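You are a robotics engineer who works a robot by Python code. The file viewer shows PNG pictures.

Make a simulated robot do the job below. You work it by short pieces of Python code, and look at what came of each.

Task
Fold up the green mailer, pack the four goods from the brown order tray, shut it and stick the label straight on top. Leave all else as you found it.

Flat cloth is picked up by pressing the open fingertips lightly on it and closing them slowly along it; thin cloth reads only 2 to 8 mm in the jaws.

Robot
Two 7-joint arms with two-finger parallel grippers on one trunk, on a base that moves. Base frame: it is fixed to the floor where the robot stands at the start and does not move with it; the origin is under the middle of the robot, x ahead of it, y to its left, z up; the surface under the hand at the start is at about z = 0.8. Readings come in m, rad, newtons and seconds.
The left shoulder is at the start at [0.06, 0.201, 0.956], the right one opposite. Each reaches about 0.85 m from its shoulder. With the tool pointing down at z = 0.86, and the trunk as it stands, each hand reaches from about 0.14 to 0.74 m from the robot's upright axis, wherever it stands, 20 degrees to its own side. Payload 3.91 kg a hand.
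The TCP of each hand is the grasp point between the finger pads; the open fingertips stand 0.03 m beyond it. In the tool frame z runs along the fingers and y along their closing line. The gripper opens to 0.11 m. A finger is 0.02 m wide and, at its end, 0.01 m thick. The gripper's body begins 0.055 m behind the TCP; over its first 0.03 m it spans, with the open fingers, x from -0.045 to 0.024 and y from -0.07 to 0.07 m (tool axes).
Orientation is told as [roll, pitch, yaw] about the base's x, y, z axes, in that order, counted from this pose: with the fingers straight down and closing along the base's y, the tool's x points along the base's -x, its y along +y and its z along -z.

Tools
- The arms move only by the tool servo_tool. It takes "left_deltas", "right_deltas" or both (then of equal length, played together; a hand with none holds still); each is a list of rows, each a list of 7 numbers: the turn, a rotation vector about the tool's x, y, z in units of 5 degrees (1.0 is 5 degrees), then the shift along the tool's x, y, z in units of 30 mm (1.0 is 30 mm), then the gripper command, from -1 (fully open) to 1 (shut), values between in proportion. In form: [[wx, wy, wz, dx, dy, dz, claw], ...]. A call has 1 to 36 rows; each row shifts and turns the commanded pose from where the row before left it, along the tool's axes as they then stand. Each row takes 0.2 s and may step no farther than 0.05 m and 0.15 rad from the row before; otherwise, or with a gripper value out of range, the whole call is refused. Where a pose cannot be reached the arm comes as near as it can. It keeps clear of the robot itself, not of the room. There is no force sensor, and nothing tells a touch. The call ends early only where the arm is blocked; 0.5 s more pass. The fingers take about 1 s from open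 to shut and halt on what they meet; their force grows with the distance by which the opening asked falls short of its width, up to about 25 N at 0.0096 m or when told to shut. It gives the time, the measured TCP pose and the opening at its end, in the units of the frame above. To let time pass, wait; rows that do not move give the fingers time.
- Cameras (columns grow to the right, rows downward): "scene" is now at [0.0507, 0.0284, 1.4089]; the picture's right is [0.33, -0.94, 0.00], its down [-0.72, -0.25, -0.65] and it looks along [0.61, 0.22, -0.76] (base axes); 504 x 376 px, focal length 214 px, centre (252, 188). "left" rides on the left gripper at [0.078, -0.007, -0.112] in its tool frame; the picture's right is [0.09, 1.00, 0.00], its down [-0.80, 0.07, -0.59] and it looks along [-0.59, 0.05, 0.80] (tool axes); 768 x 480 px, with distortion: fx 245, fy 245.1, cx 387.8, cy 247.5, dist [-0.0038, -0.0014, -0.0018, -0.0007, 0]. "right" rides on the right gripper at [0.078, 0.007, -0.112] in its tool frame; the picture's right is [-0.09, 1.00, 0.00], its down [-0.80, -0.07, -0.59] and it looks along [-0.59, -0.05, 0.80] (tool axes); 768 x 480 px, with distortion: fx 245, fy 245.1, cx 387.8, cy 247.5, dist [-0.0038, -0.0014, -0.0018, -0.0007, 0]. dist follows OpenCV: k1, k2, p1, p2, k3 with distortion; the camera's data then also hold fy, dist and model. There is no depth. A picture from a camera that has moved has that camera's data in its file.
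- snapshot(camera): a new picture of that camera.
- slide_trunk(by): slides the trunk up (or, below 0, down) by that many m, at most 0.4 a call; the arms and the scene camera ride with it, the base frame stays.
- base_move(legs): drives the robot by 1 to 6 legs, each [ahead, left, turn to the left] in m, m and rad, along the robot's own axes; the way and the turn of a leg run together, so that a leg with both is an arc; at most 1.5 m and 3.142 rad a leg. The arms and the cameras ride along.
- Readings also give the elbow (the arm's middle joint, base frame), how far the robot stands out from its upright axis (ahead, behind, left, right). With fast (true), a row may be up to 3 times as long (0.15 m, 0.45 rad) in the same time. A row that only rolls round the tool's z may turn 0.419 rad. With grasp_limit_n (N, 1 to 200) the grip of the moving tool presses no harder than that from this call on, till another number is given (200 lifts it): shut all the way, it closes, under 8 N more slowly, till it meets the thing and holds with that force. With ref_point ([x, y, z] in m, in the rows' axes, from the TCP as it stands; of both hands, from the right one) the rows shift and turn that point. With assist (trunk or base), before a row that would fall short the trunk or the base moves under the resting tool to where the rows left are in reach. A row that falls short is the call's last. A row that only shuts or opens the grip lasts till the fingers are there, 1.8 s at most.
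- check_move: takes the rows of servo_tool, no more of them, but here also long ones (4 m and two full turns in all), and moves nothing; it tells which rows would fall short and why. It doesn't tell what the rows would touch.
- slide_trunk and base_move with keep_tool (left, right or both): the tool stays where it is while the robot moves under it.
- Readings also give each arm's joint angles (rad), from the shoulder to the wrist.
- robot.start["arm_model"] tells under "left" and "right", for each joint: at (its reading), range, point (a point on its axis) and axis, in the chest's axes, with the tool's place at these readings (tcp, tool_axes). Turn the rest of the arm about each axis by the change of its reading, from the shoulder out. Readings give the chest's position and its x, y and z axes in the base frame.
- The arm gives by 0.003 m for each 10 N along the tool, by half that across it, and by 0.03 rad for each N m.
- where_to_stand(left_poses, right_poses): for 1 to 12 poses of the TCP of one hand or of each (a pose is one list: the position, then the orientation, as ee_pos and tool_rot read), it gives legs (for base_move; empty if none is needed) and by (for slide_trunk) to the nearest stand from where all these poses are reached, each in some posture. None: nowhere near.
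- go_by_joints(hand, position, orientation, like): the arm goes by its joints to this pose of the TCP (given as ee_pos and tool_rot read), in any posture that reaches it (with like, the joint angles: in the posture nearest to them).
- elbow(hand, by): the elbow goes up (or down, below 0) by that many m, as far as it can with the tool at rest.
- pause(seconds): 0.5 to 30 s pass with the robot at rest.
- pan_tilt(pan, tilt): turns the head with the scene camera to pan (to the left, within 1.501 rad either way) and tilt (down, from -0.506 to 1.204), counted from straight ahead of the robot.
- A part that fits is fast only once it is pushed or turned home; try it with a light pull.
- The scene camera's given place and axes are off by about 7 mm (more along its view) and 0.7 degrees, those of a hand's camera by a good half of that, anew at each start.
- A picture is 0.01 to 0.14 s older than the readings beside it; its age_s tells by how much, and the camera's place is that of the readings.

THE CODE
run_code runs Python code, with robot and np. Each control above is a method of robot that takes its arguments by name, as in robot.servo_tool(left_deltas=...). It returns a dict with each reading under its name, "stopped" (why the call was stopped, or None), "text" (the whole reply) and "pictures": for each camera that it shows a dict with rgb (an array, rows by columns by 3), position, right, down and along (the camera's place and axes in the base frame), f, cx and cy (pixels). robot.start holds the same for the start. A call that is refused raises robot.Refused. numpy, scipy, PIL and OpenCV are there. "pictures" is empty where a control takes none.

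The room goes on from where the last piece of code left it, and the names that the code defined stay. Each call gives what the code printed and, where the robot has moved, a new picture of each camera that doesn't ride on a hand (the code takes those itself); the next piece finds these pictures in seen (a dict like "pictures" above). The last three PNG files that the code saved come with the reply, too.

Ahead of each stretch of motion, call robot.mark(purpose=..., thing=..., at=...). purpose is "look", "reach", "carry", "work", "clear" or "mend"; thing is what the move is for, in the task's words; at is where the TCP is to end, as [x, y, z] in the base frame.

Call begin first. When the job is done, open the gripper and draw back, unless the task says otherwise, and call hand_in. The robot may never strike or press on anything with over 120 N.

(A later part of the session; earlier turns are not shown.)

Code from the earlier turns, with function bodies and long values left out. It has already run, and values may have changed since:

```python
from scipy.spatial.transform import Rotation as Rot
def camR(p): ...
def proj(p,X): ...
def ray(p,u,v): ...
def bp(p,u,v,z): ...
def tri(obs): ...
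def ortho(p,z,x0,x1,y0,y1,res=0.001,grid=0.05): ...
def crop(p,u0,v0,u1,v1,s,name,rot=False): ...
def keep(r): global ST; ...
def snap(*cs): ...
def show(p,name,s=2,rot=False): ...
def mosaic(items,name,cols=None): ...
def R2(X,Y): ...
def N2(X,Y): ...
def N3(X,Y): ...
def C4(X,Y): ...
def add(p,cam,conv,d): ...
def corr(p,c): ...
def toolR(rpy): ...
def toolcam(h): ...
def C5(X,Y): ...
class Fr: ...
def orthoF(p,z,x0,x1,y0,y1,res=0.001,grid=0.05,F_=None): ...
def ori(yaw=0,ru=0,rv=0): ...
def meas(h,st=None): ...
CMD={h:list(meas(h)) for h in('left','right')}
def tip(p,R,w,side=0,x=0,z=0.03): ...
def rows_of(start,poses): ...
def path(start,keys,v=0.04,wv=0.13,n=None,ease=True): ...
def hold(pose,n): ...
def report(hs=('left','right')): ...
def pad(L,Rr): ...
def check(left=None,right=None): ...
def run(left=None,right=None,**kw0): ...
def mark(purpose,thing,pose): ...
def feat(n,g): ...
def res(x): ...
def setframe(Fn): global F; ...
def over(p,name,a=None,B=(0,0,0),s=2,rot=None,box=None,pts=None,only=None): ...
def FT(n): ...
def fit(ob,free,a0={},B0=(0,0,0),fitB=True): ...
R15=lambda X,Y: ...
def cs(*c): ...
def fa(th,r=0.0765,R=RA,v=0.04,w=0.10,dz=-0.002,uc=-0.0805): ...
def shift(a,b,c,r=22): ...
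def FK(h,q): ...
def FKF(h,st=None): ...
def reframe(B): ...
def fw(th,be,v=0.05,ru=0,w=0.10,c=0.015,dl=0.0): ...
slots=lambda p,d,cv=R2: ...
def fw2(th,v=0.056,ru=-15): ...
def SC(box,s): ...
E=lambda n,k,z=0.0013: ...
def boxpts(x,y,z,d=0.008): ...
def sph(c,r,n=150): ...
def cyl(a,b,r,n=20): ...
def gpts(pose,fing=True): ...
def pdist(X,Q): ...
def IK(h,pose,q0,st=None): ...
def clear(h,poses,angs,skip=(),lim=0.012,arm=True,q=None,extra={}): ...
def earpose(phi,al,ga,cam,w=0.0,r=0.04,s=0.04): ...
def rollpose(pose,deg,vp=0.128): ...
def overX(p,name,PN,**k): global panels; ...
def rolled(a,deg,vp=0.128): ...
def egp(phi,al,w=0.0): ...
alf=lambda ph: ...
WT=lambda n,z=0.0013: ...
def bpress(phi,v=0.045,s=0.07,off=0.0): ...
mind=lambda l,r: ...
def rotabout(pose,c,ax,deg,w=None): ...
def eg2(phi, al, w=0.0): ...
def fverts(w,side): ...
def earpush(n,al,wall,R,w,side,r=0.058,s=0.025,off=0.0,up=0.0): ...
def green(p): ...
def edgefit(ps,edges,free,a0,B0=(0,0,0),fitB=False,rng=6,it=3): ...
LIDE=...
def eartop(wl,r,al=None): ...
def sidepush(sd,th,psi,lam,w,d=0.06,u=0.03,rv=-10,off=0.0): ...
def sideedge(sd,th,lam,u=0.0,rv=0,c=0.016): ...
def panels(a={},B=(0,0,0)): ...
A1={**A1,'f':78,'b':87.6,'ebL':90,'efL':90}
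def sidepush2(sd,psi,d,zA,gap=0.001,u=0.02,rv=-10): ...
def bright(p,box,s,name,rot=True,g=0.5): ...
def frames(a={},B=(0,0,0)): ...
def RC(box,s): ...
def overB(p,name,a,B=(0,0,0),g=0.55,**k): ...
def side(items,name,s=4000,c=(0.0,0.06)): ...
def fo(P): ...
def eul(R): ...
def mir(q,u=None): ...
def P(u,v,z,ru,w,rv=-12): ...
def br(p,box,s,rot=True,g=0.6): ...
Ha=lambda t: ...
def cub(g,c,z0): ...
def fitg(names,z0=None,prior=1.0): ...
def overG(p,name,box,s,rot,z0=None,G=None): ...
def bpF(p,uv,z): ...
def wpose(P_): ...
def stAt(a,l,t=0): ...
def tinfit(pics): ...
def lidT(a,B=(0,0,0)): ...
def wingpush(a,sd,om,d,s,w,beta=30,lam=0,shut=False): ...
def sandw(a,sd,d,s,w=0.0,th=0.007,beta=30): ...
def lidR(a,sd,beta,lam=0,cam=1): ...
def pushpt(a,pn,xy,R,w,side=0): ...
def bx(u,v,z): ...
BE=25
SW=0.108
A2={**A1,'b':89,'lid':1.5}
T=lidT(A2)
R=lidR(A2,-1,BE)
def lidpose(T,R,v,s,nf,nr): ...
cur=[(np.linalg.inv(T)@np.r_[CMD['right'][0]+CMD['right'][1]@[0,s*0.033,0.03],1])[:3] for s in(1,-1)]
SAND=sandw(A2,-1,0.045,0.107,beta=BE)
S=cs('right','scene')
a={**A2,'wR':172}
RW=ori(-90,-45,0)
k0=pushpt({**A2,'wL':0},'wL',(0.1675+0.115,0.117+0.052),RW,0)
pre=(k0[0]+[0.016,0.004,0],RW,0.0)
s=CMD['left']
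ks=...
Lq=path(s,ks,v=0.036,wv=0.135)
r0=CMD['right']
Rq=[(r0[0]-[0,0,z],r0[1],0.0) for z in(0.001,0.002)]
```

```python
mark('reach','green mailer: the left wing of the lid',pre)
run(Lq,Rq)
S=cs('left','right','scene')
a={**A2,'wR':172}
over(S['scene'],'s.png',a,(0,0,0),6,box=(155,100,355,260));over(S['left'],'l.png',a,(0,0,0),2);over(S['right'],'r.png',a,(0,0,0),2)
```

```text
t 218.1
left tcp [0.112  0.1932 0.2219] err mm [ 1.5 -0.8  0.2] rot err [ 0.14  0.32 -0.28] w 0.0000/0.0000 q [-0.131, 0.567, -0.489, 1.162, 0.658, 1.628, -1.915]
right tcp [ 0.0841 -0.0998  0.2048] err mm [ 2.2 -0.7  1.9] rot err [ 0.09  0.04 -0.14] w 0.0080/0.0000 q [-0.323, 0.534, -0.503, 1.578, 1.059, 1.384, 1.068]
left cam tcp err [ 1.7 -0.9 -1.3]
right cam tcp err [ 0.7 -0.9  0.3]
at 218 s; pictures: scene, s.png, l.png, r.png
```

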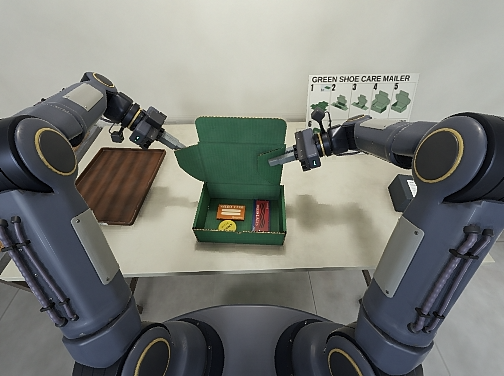

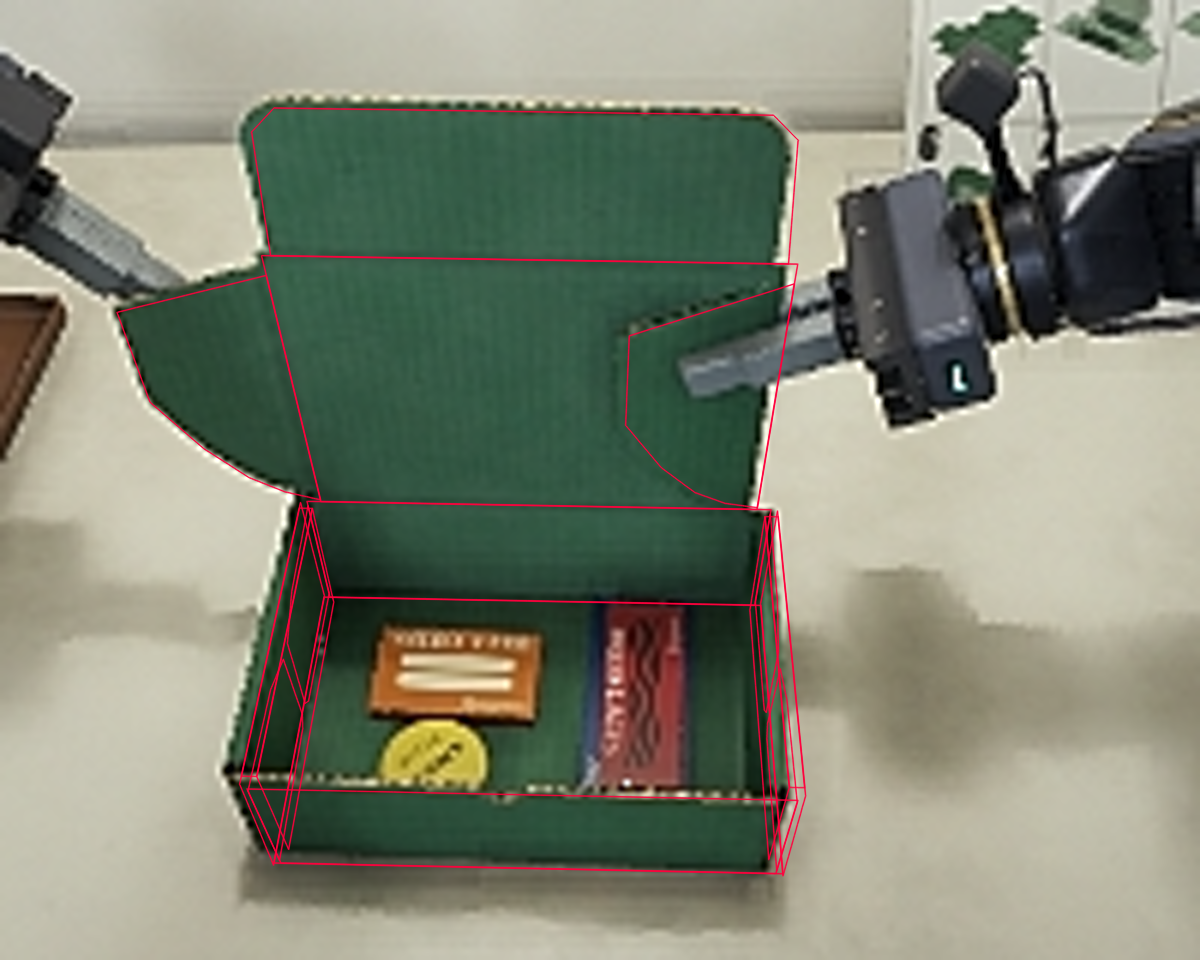

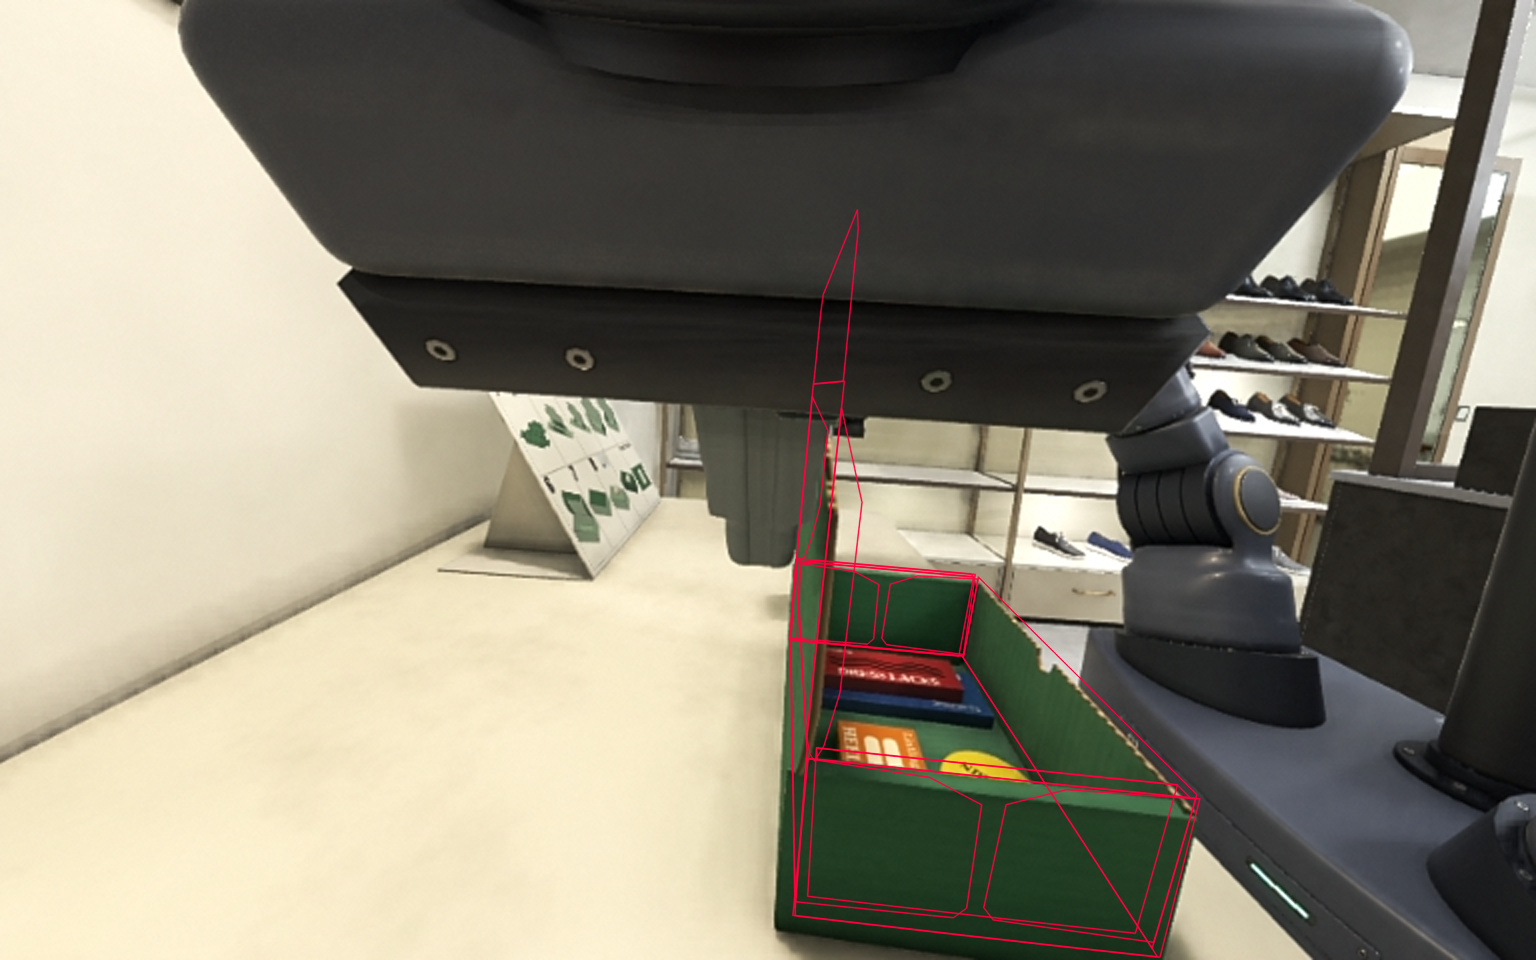

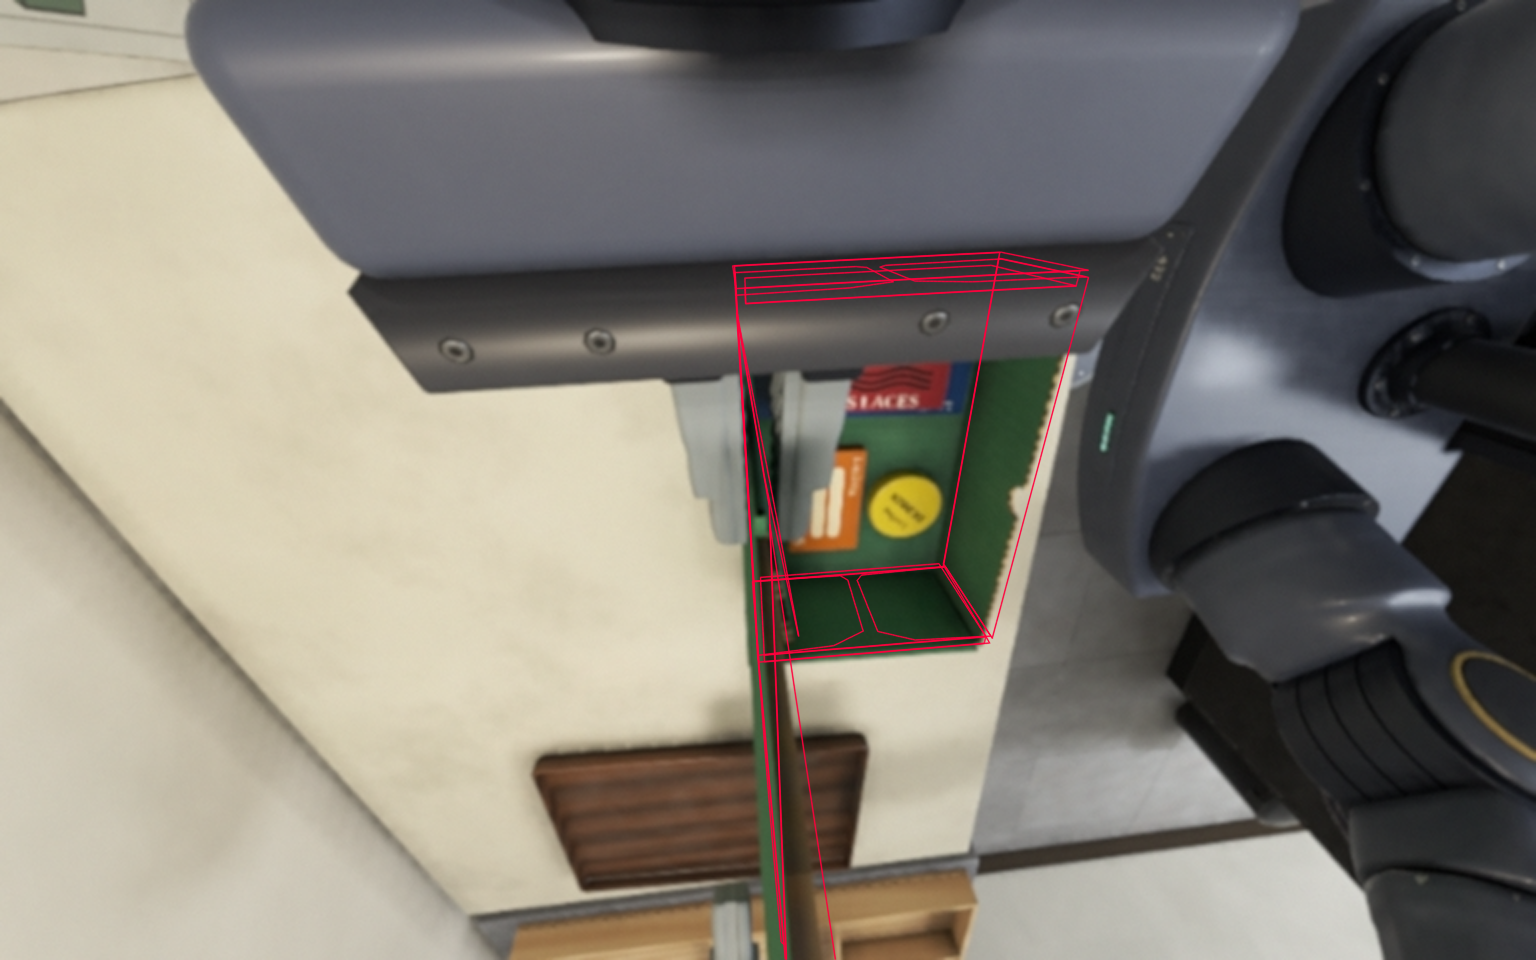

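```python
pl,pr,ps=S['left'],S['right'],S['scene'];sc=SC((155,100,355,260),6)
ob=[(pl,bx(.085,.1295,0),R2(774,931)),(pl,bx(.085,.1295,.0863),R2(787,772)),(pl,bx(-.0846,.1295,.0863),R2(1197,822)),(pl,bx(-.082,-.1195,.0863),R2(977,577)),
    (pr,bx(-.0846,.1295,.0863),R2(978,650)),(pr,bx(-.0855,0,.079),R2(1012,500)),
    (ps,bx(-.085,.1295,0),sc(262,850)),(ps,bx(-.085,-.1295,0),sc(770,868)),(ps,bx(-.0846,.1295,.0863),sc(224,770)),(ps,bx(-.0846,-.1295,.0863),sc(790,797))]
_,B=fit(ob,[],A2)
reframe(B)
a,_=edgefit([ps],[LIDE[i] for i in(0,1,2,5)],['lid'],{**A2,'b':89})
over(pl,'l.png',{**a,'wR':172},(0,0,0),2);over(pr,'r.png',{**a,'wR':172},(0,0,0),2)
T=lidT(a);print('right tip in lid',(np.linalg.inv(T)@np.r_[CMD['right'][0]+CMD['right'][1]@[0,0,0.03],1])[:3].round(4),np.degrees(Rot.from_matrix(CMD['right'][1]@lidR(a,-1,BE).T).as_rotvec()).round(2))
```

```text
{} B [ 0.0063  0.0076 -1.0418] res [ 0.4 -1.  -0.6  2.9 -1.7  3.6  0.8 -1.3  0.8 -2.8 -0.  -1.6 -1.   0.1 -0.5  0.3 -0.8 -0.8 -0.3 -1.8]
frame [0.5145 0.1749 0.7997] 0.1218 in F0 [-0.0512  0.0131  0.    ]
{'lid': 2.2} [0. 0. 0.] n 28 rms 0.53
right tip in lid [ 0.2726 -0.0783  0.0069] [-0.01  0.7   1.04]
at 218 s; pictures: l.png, r.png
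```

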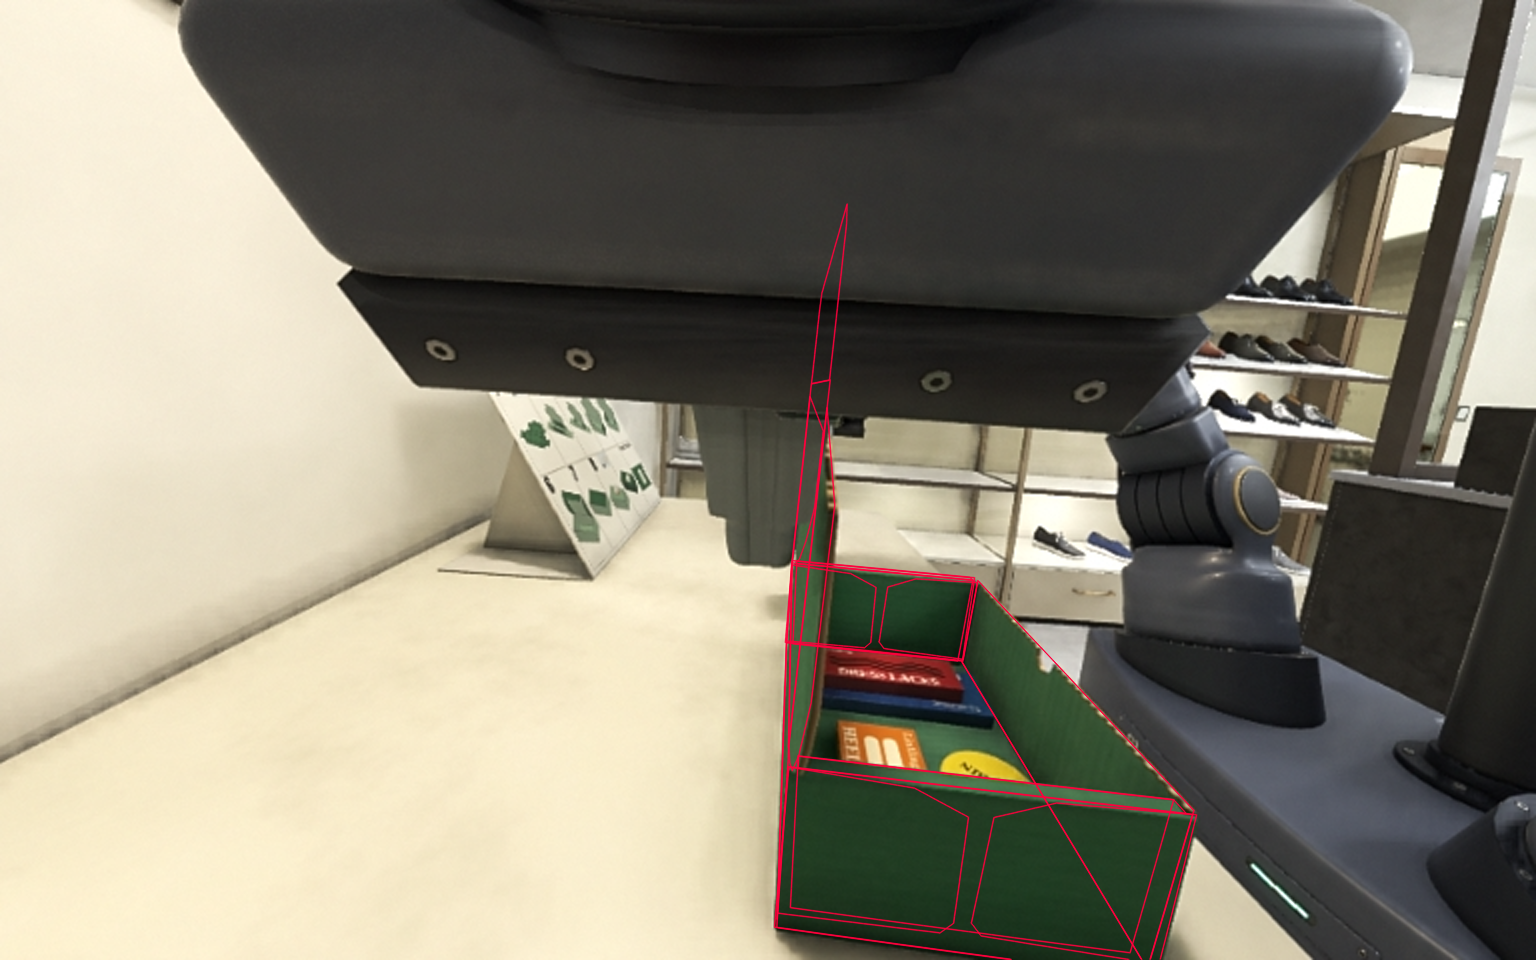

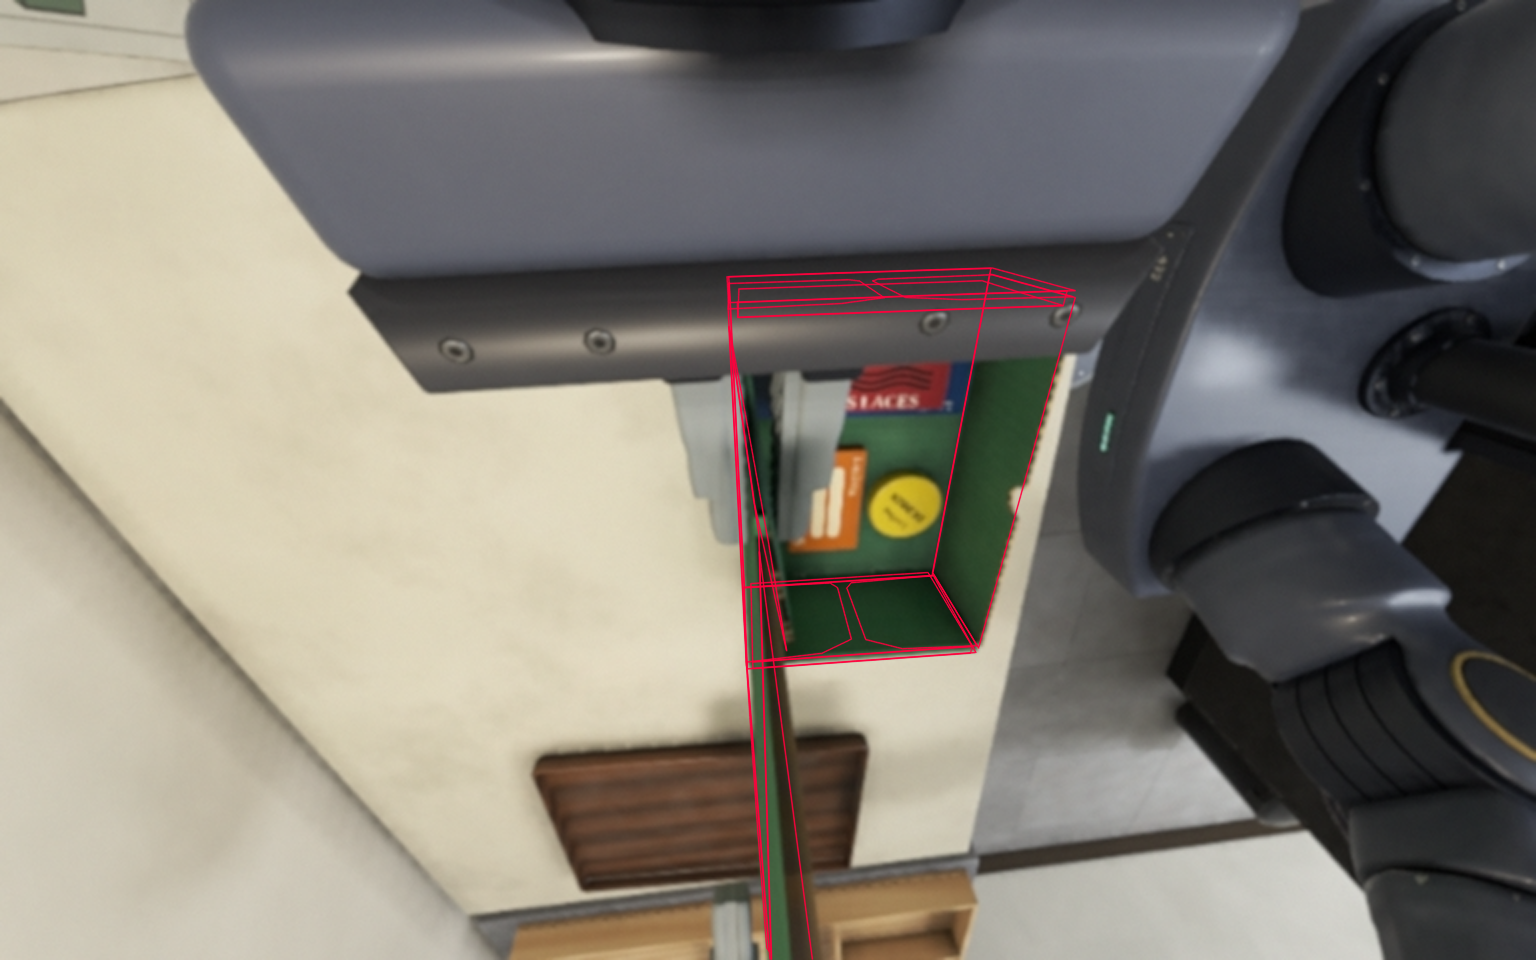

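```python
A2.update({'b':89,'lid':2.4,'wR':172})
ks=[pushpt({**A2,'wL':om},'wL',(0.1675+s_,0.117+d),RW,0) for om,d,s_ in((0,.056,.115),(20,.056,.116),(40,.054,.117),(60,.052,.118),(80,.05,.119),(95,.048,.12),(108,.047,.12))]
Lq=path(CMD['left'],ks,v=0.014)
clear('left',ks,[{**A2,'wL':om} for om in(0,20,40,60,80,95,108)],lim=0.015,arm=False)
mark('work','green mailer: fold the left wing of the lid in',Lq[-1])
run(Lq,None)
S=cs('left','right','scene')
a={**A2,'wL':108}
over(S['scene'],'s.png',a,(0,0,0),6,box=(155,100,355,260));over(S['left'],'l.png',a,(0,0,0),2);over(S['right'],'r.png',a,(0,0,0),2)
```

```text
0 [0.093 0.194 0.222]  | f+/wL 9, f-/wL -1
1 [0.074 0.196 0.218]  | f+/wL 8, f-/wL -1
2 [0.058 0.187 0.216]  | f+/wL 7, f-/wL -1
3 [0.046 0.173 0.217]  | f+/wL 4, f-/wL -0
4 [0.038 0.156 0.217]  | f+/wL 2, f-/wL -0
5 [0.032 0.143 0.218]  | f+/wL -0, f-/wL 1
6 [0.03  0.133 0.218]  | f+/wL -0, f-/wL 3
t 220.5
left tcp [0.0304 0.1341 0.2186] err mm [0.3 1.2 0.2] rot err [ 0.31  0.2  -0.2 ] w 0.0000/0.0000 q [-0.304, 0.349, -0.49, 1.536, 0.586, 1.435, -1.895]
right tcp [ 0.0777 -0.1058  0.2036] err mm [ 0.1 -0.4  0.7] rot err [0.32 0.03 0.44] w 0.0078/0.0000 q [-0.319, 0.538, -0.499, 1.571, 1.058, 1.396, 1.065]
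left cam tcp err [ 1.4  2.3 -0.3]
right cam tcp err [ 0.4 -0.7  0.3]
at 220 s; pictures: scene, s.png, l.png, r.png
```

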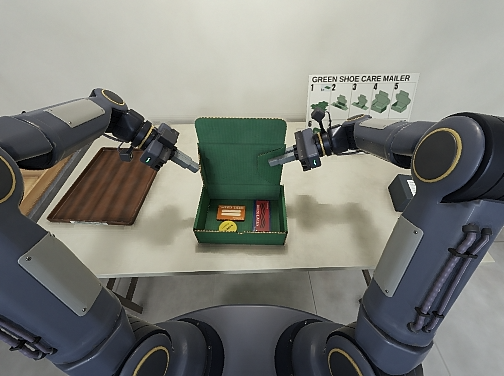

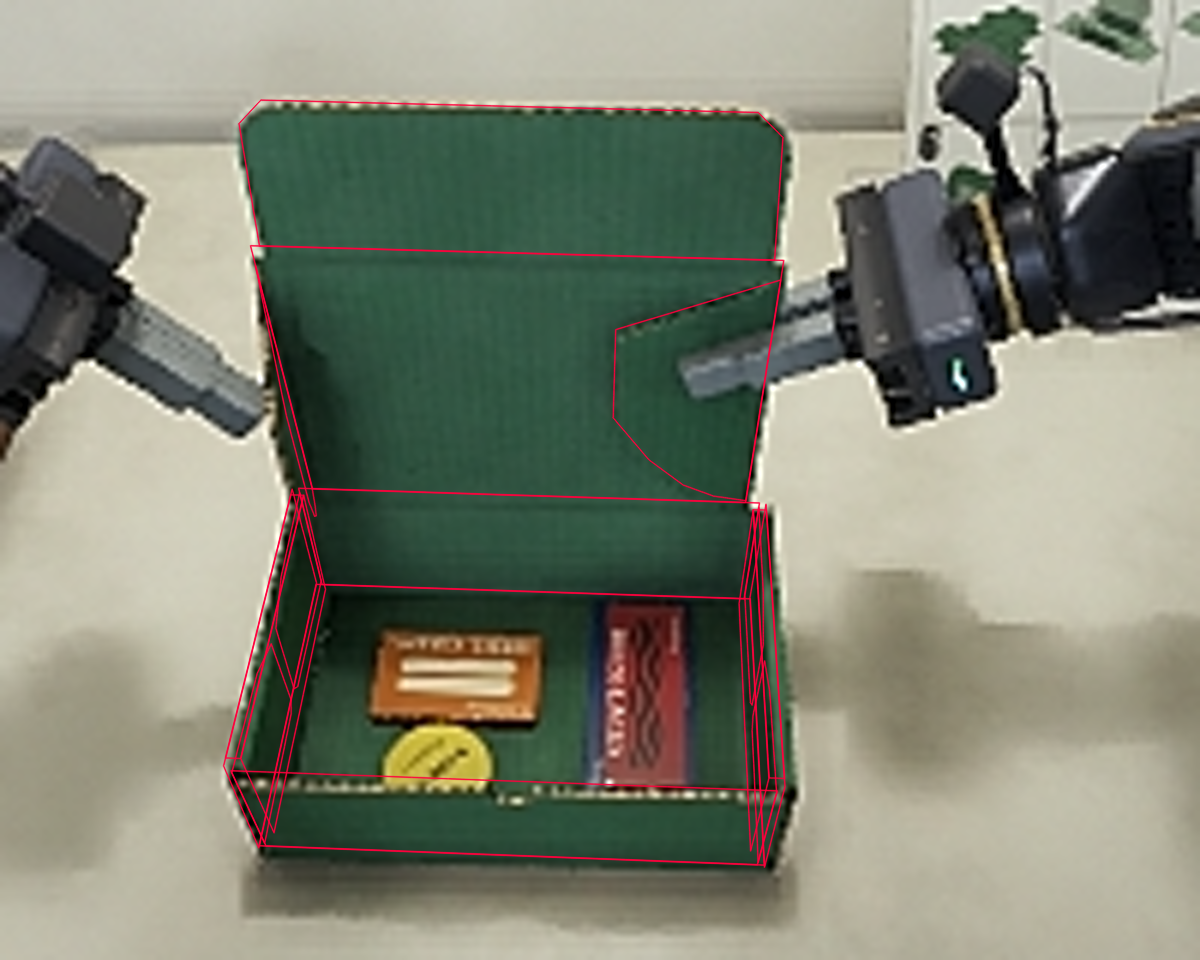

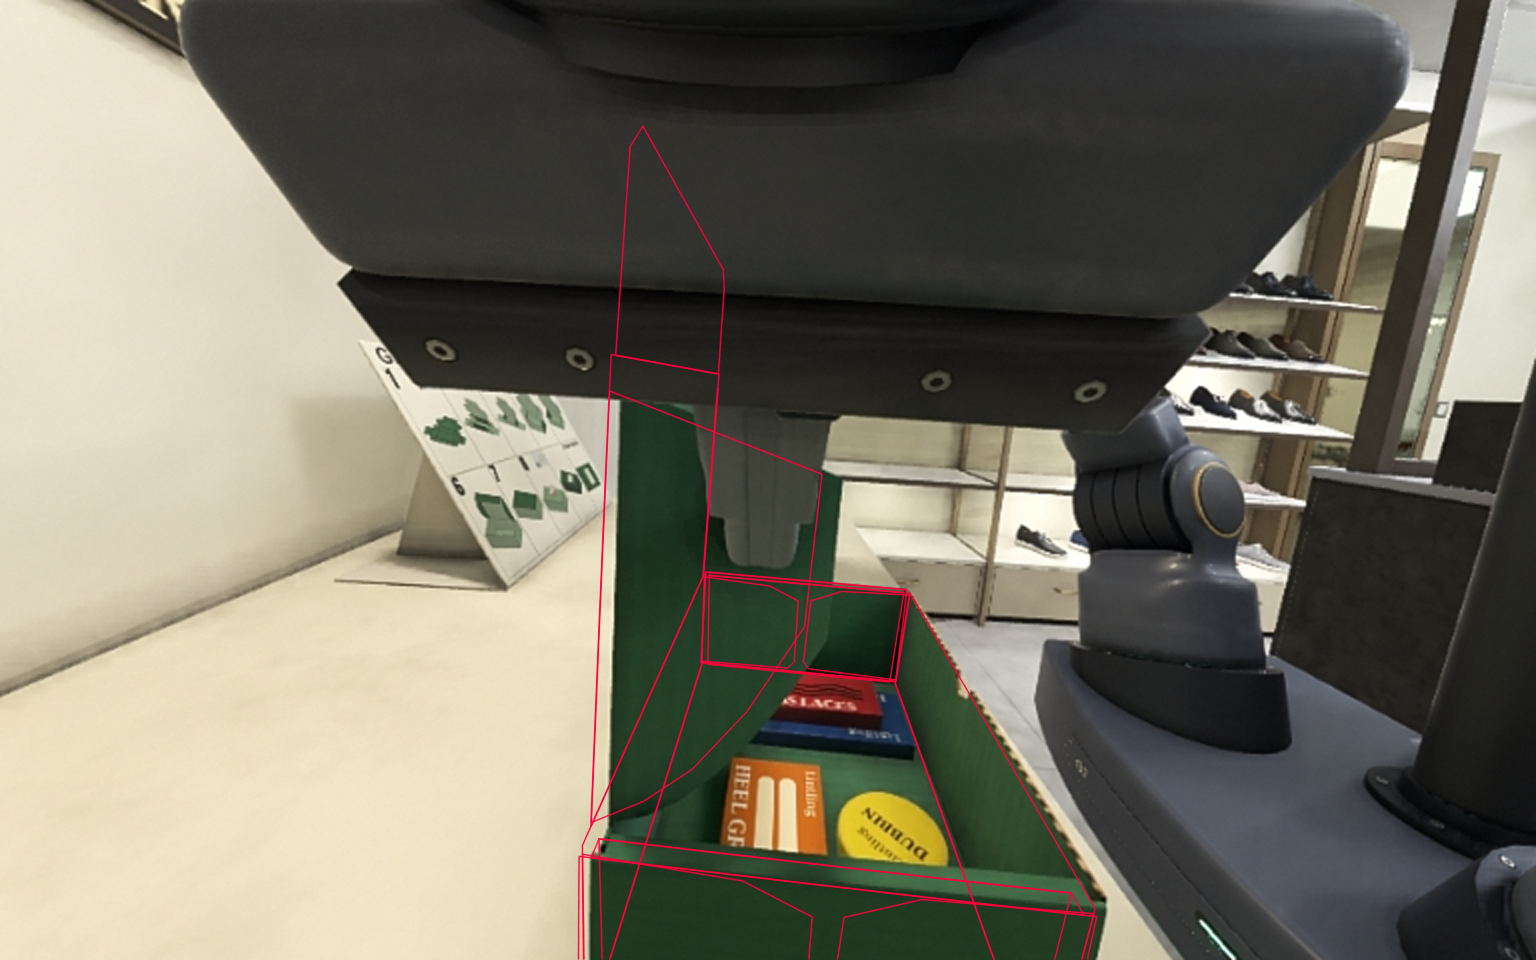

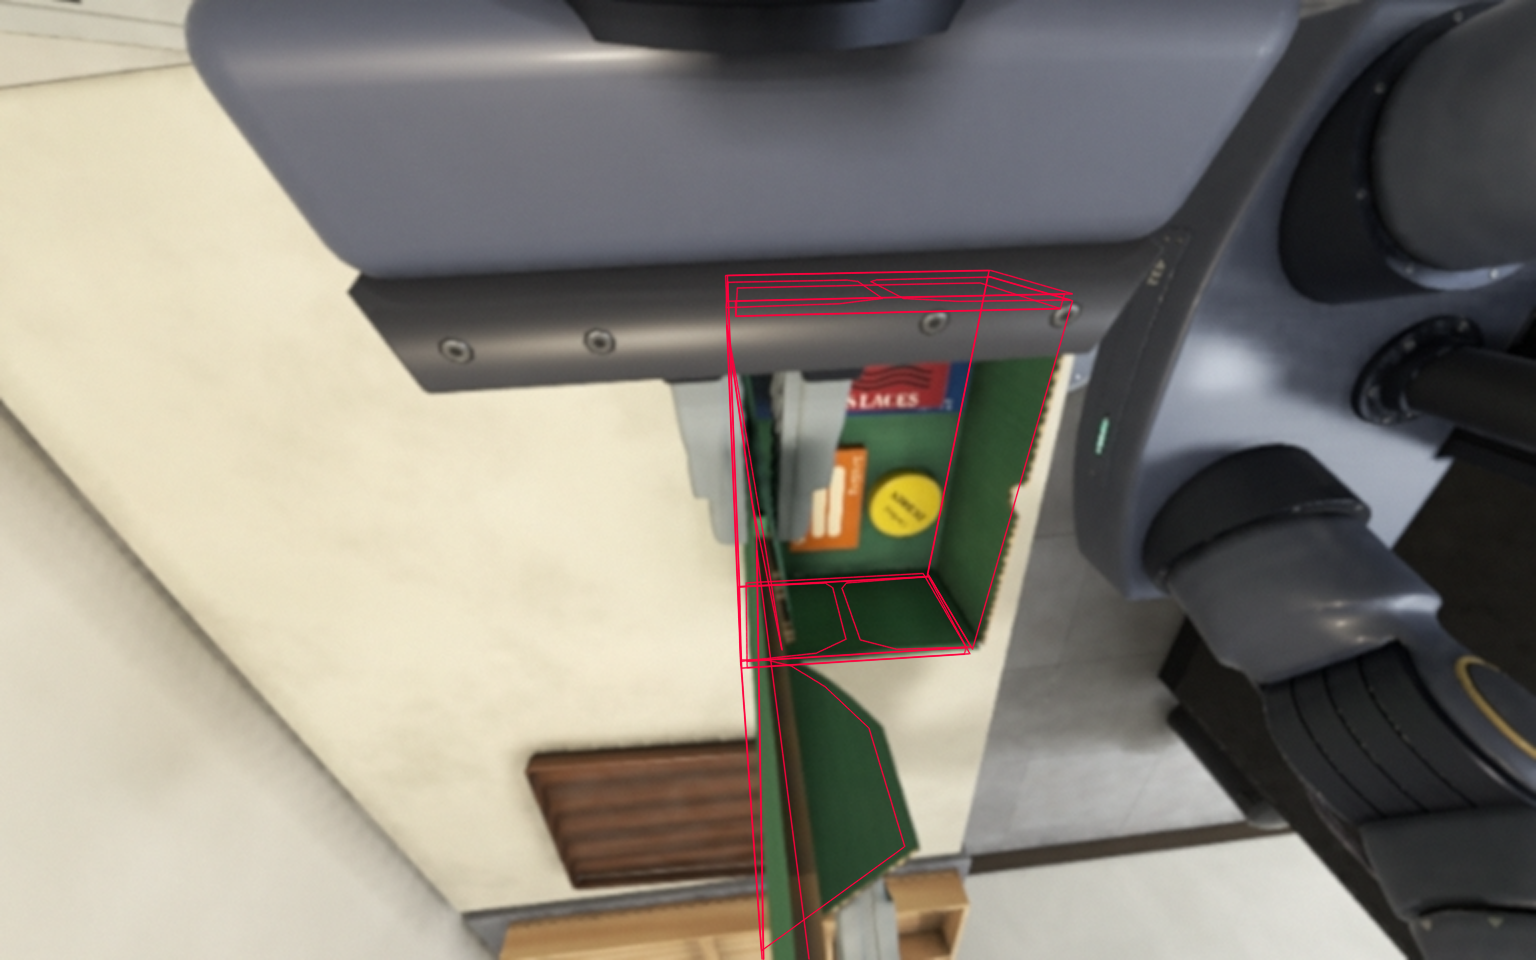

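```python
pl,pr,ps=S['left'],S['right'],S['scene']
wc=('wL',np.array([0.299,0.19,0.0013]))
ob=[(pl,bx(.085,.1295,.0863),R2(592,853)),(pl,bx(-.0846,.1295,.0863),R2(1106,905)),(pl,bx(-.082,-.1195,.0863),R2(907,592)),(pl,wc,R2(842,477)),
    (pr,bx(-.0846,.1295,.0863),R2(980,648)),(pr,bx(-.0855,0,.079),R2(1012,497)),(pr,wc,R2(918,848)),
    (ps,bx(-.085,.1295,0),sc(265,856)),(ps,bx(-.085,-.1295,0),sc(776,868)),(ps,bx(-.0846,.1295,.0863),sc(229,778)),(ps,bx(-.0846,-.1295,.0863),sc(797,793))]
a,B=fit(ob,['wL','lid'],{**A2,'wL':101})
reframe(B);A2.update(a)
T=lidT(A2);Ti=np.linalg.inv(T)
def tipin(h,Ti): return (Ti@np.r_[CMD[h][0]+CMD[h][1]@[0,0,0.03],1])[:3]
print('tips in lid',tipin('right',Ti).round(4),tipin('left',Ti).round(4),np.degrees(Rot.from_matrix(CMD['right'][1]@lidR(A2,-1,BE).T).as_rotvec()).round(2))
def carry(pose,a0,a1):
    M=lidT(a1)@np.linalg.inv(lidT(a0));return ((M@np.r_[pose[0],1])[:3],M[:3,:3]@pose[1],pose[2])
def leftfollow(pose,a0,a1,dv=0.0):
    c=pose[0]+pose[1]@[-0.01,0,0.03];M=lidT(a1)@np.linalg.inv(lidT(a0));c2=(M@np.r_[c,1])[:3];return (pose[0]+c2-c+[0,dv,0],pose[1],pose[2])
N=12;ss=np.arange(1,N+1)/N;ss=0.65*ss+0.35*(0.5-0.5*np.cos(np.pi*ss))
AS=[{**A2,'b':89+min(1,3*x),'lid':A2['lid']+(55-A2['lid'])*x} for x in ss]
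Rq=[carry(CMD['right'],A2,a) for a in AS];Lq=[leftfollow(CMD['left'],A2,a,-0.003*min(1,3*x)) for a,x in zip(AS,ss)]
clear('right',Rq[1::2],AS[1::2],lim=0.012,skip=('lid','wR'));clear('left',Lq[1::2],AS[1::2],lim=0.012,skip=('wL',));check(Lq,Rq)
```

```text
{'wL': 102.9, 'lid': 2.6} B [-0.0028 -0.0034  0.9422] res [-0.5  0.1 -0.4  0.6  0.5  1.2  0.2 -0.5  0.9 -1.9 -0.8 -0.7  0.3  0.  -0.2  0.5  0.1  0.5 -0.2 -0.7  0.4 -1. ]
frame [0.5122 0.1712 0.7997] 0.1382 in F0 [-0.0542  0.0099  0.    ]
tips in lid [ 0.2726 -0.0761  0.0046] [0.2808 0.1145 0.0484] [-0.    1.08  0.1 ]
0 [ 0.063 -0.103  0.201] q [-0.3   0.46 -0.43  1.69  1.05  1.28  0.92] | 
1 [ 0.043 -0.103  0.196] q [-0.26  0.38 -0.37  1.82  1.08  1.16  0.71] | 
2 [ 0.024 -0.103  0.187] q [-0.21  0.32 -0.31  1.96  1.15  1.06  0.44] | 
3 [ 0.007 -0.103  0.175] q [-0.15  0.28 -0.26  2.09  1.26  1.    0.13] | 
4 [-0.006 -0.103  0.162] q [-0.09  0.28 -0.23  2.19  1.38  0.98 -0.18] | 
5 [-0.015 -0.103  0.15 ] q [-0.03  0.31 -0.2   2.25  1.48  1.   -0.43] | 
0 [0.02  0.135 0.211] q [-0.26  0.31 -0.43  1.61  0.56  1.39 -1.9 ] | 
1 [0.001 0.133 0.199] q [-0.22  0.26 -0.38  1.7   0.54  1.33 -1.92] | 
2 [-0.015  0.133  0.182] q [-0.18  0.23 -0.34  1.79  0.53  1.28 -1.95] | 
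3 [-0.028  0.133  0.163] q [-0.13  0.22 -0.3   1.86  0.52  1.22 -1.99] | 
4 [-0.037  0.133  0.145] q [-0.08  0.23 -0.27  1.92  0.53  1.18 -2.04] | 
5 [-0.042  0.133  0.13 ] q [-0.04  0.24 -0.24  1.95  0.53  1.14 -2.08] | 
12 rows every row is in reach
at 220 s; pictures: scene
```

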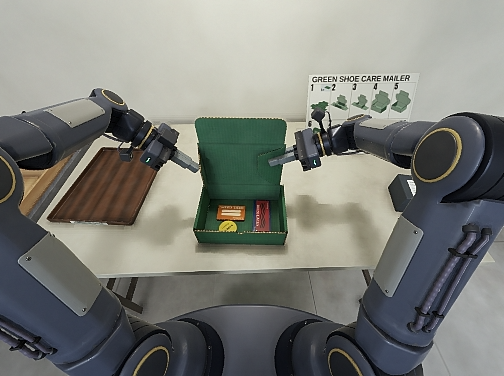

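```python
mark('work','green mailer: lower the lid with its wings inside',Rq[-1])
run(Lq,Rq)
A2=dict(AS[-1]);A2['wL']=106
S=cs('left','right','scene')
over(S['scene'],'s.png',A2,(0,0,0),6,box=(155,120,355,280));over(S['left'],'l.png',A2,(0,0,0),2);over(S['right'],'r.png',A2,(0,0,0),2)
```

```text
t 223.2
left tcp [-0.041   0.1322  0.1327] err mm [ 0.6 -0.6  2.8] rot err [ 0.08  0.2  -0.2 ] w 0.0000/0.0000 q [-0.291, 0.26, -0.534, 1.951, 0.593, 1.182, -2.133]
right tcp [-0.013  -0.1048  0.154 ] err mm [ 1.7 -1.4  3.6] rot err [-0.3   0.02 -0.13] w 0.0078/0.0000 q [-0.255, 0.316, -0.452, 2.246, 1.499, 1.068, -0.421]
left cam tcp err [0.6 1.6 1.2]
right cam tcp err [0.4 1.1 2. ]
at 223 s; pictures: scene, s.png, l.png, r.png
```

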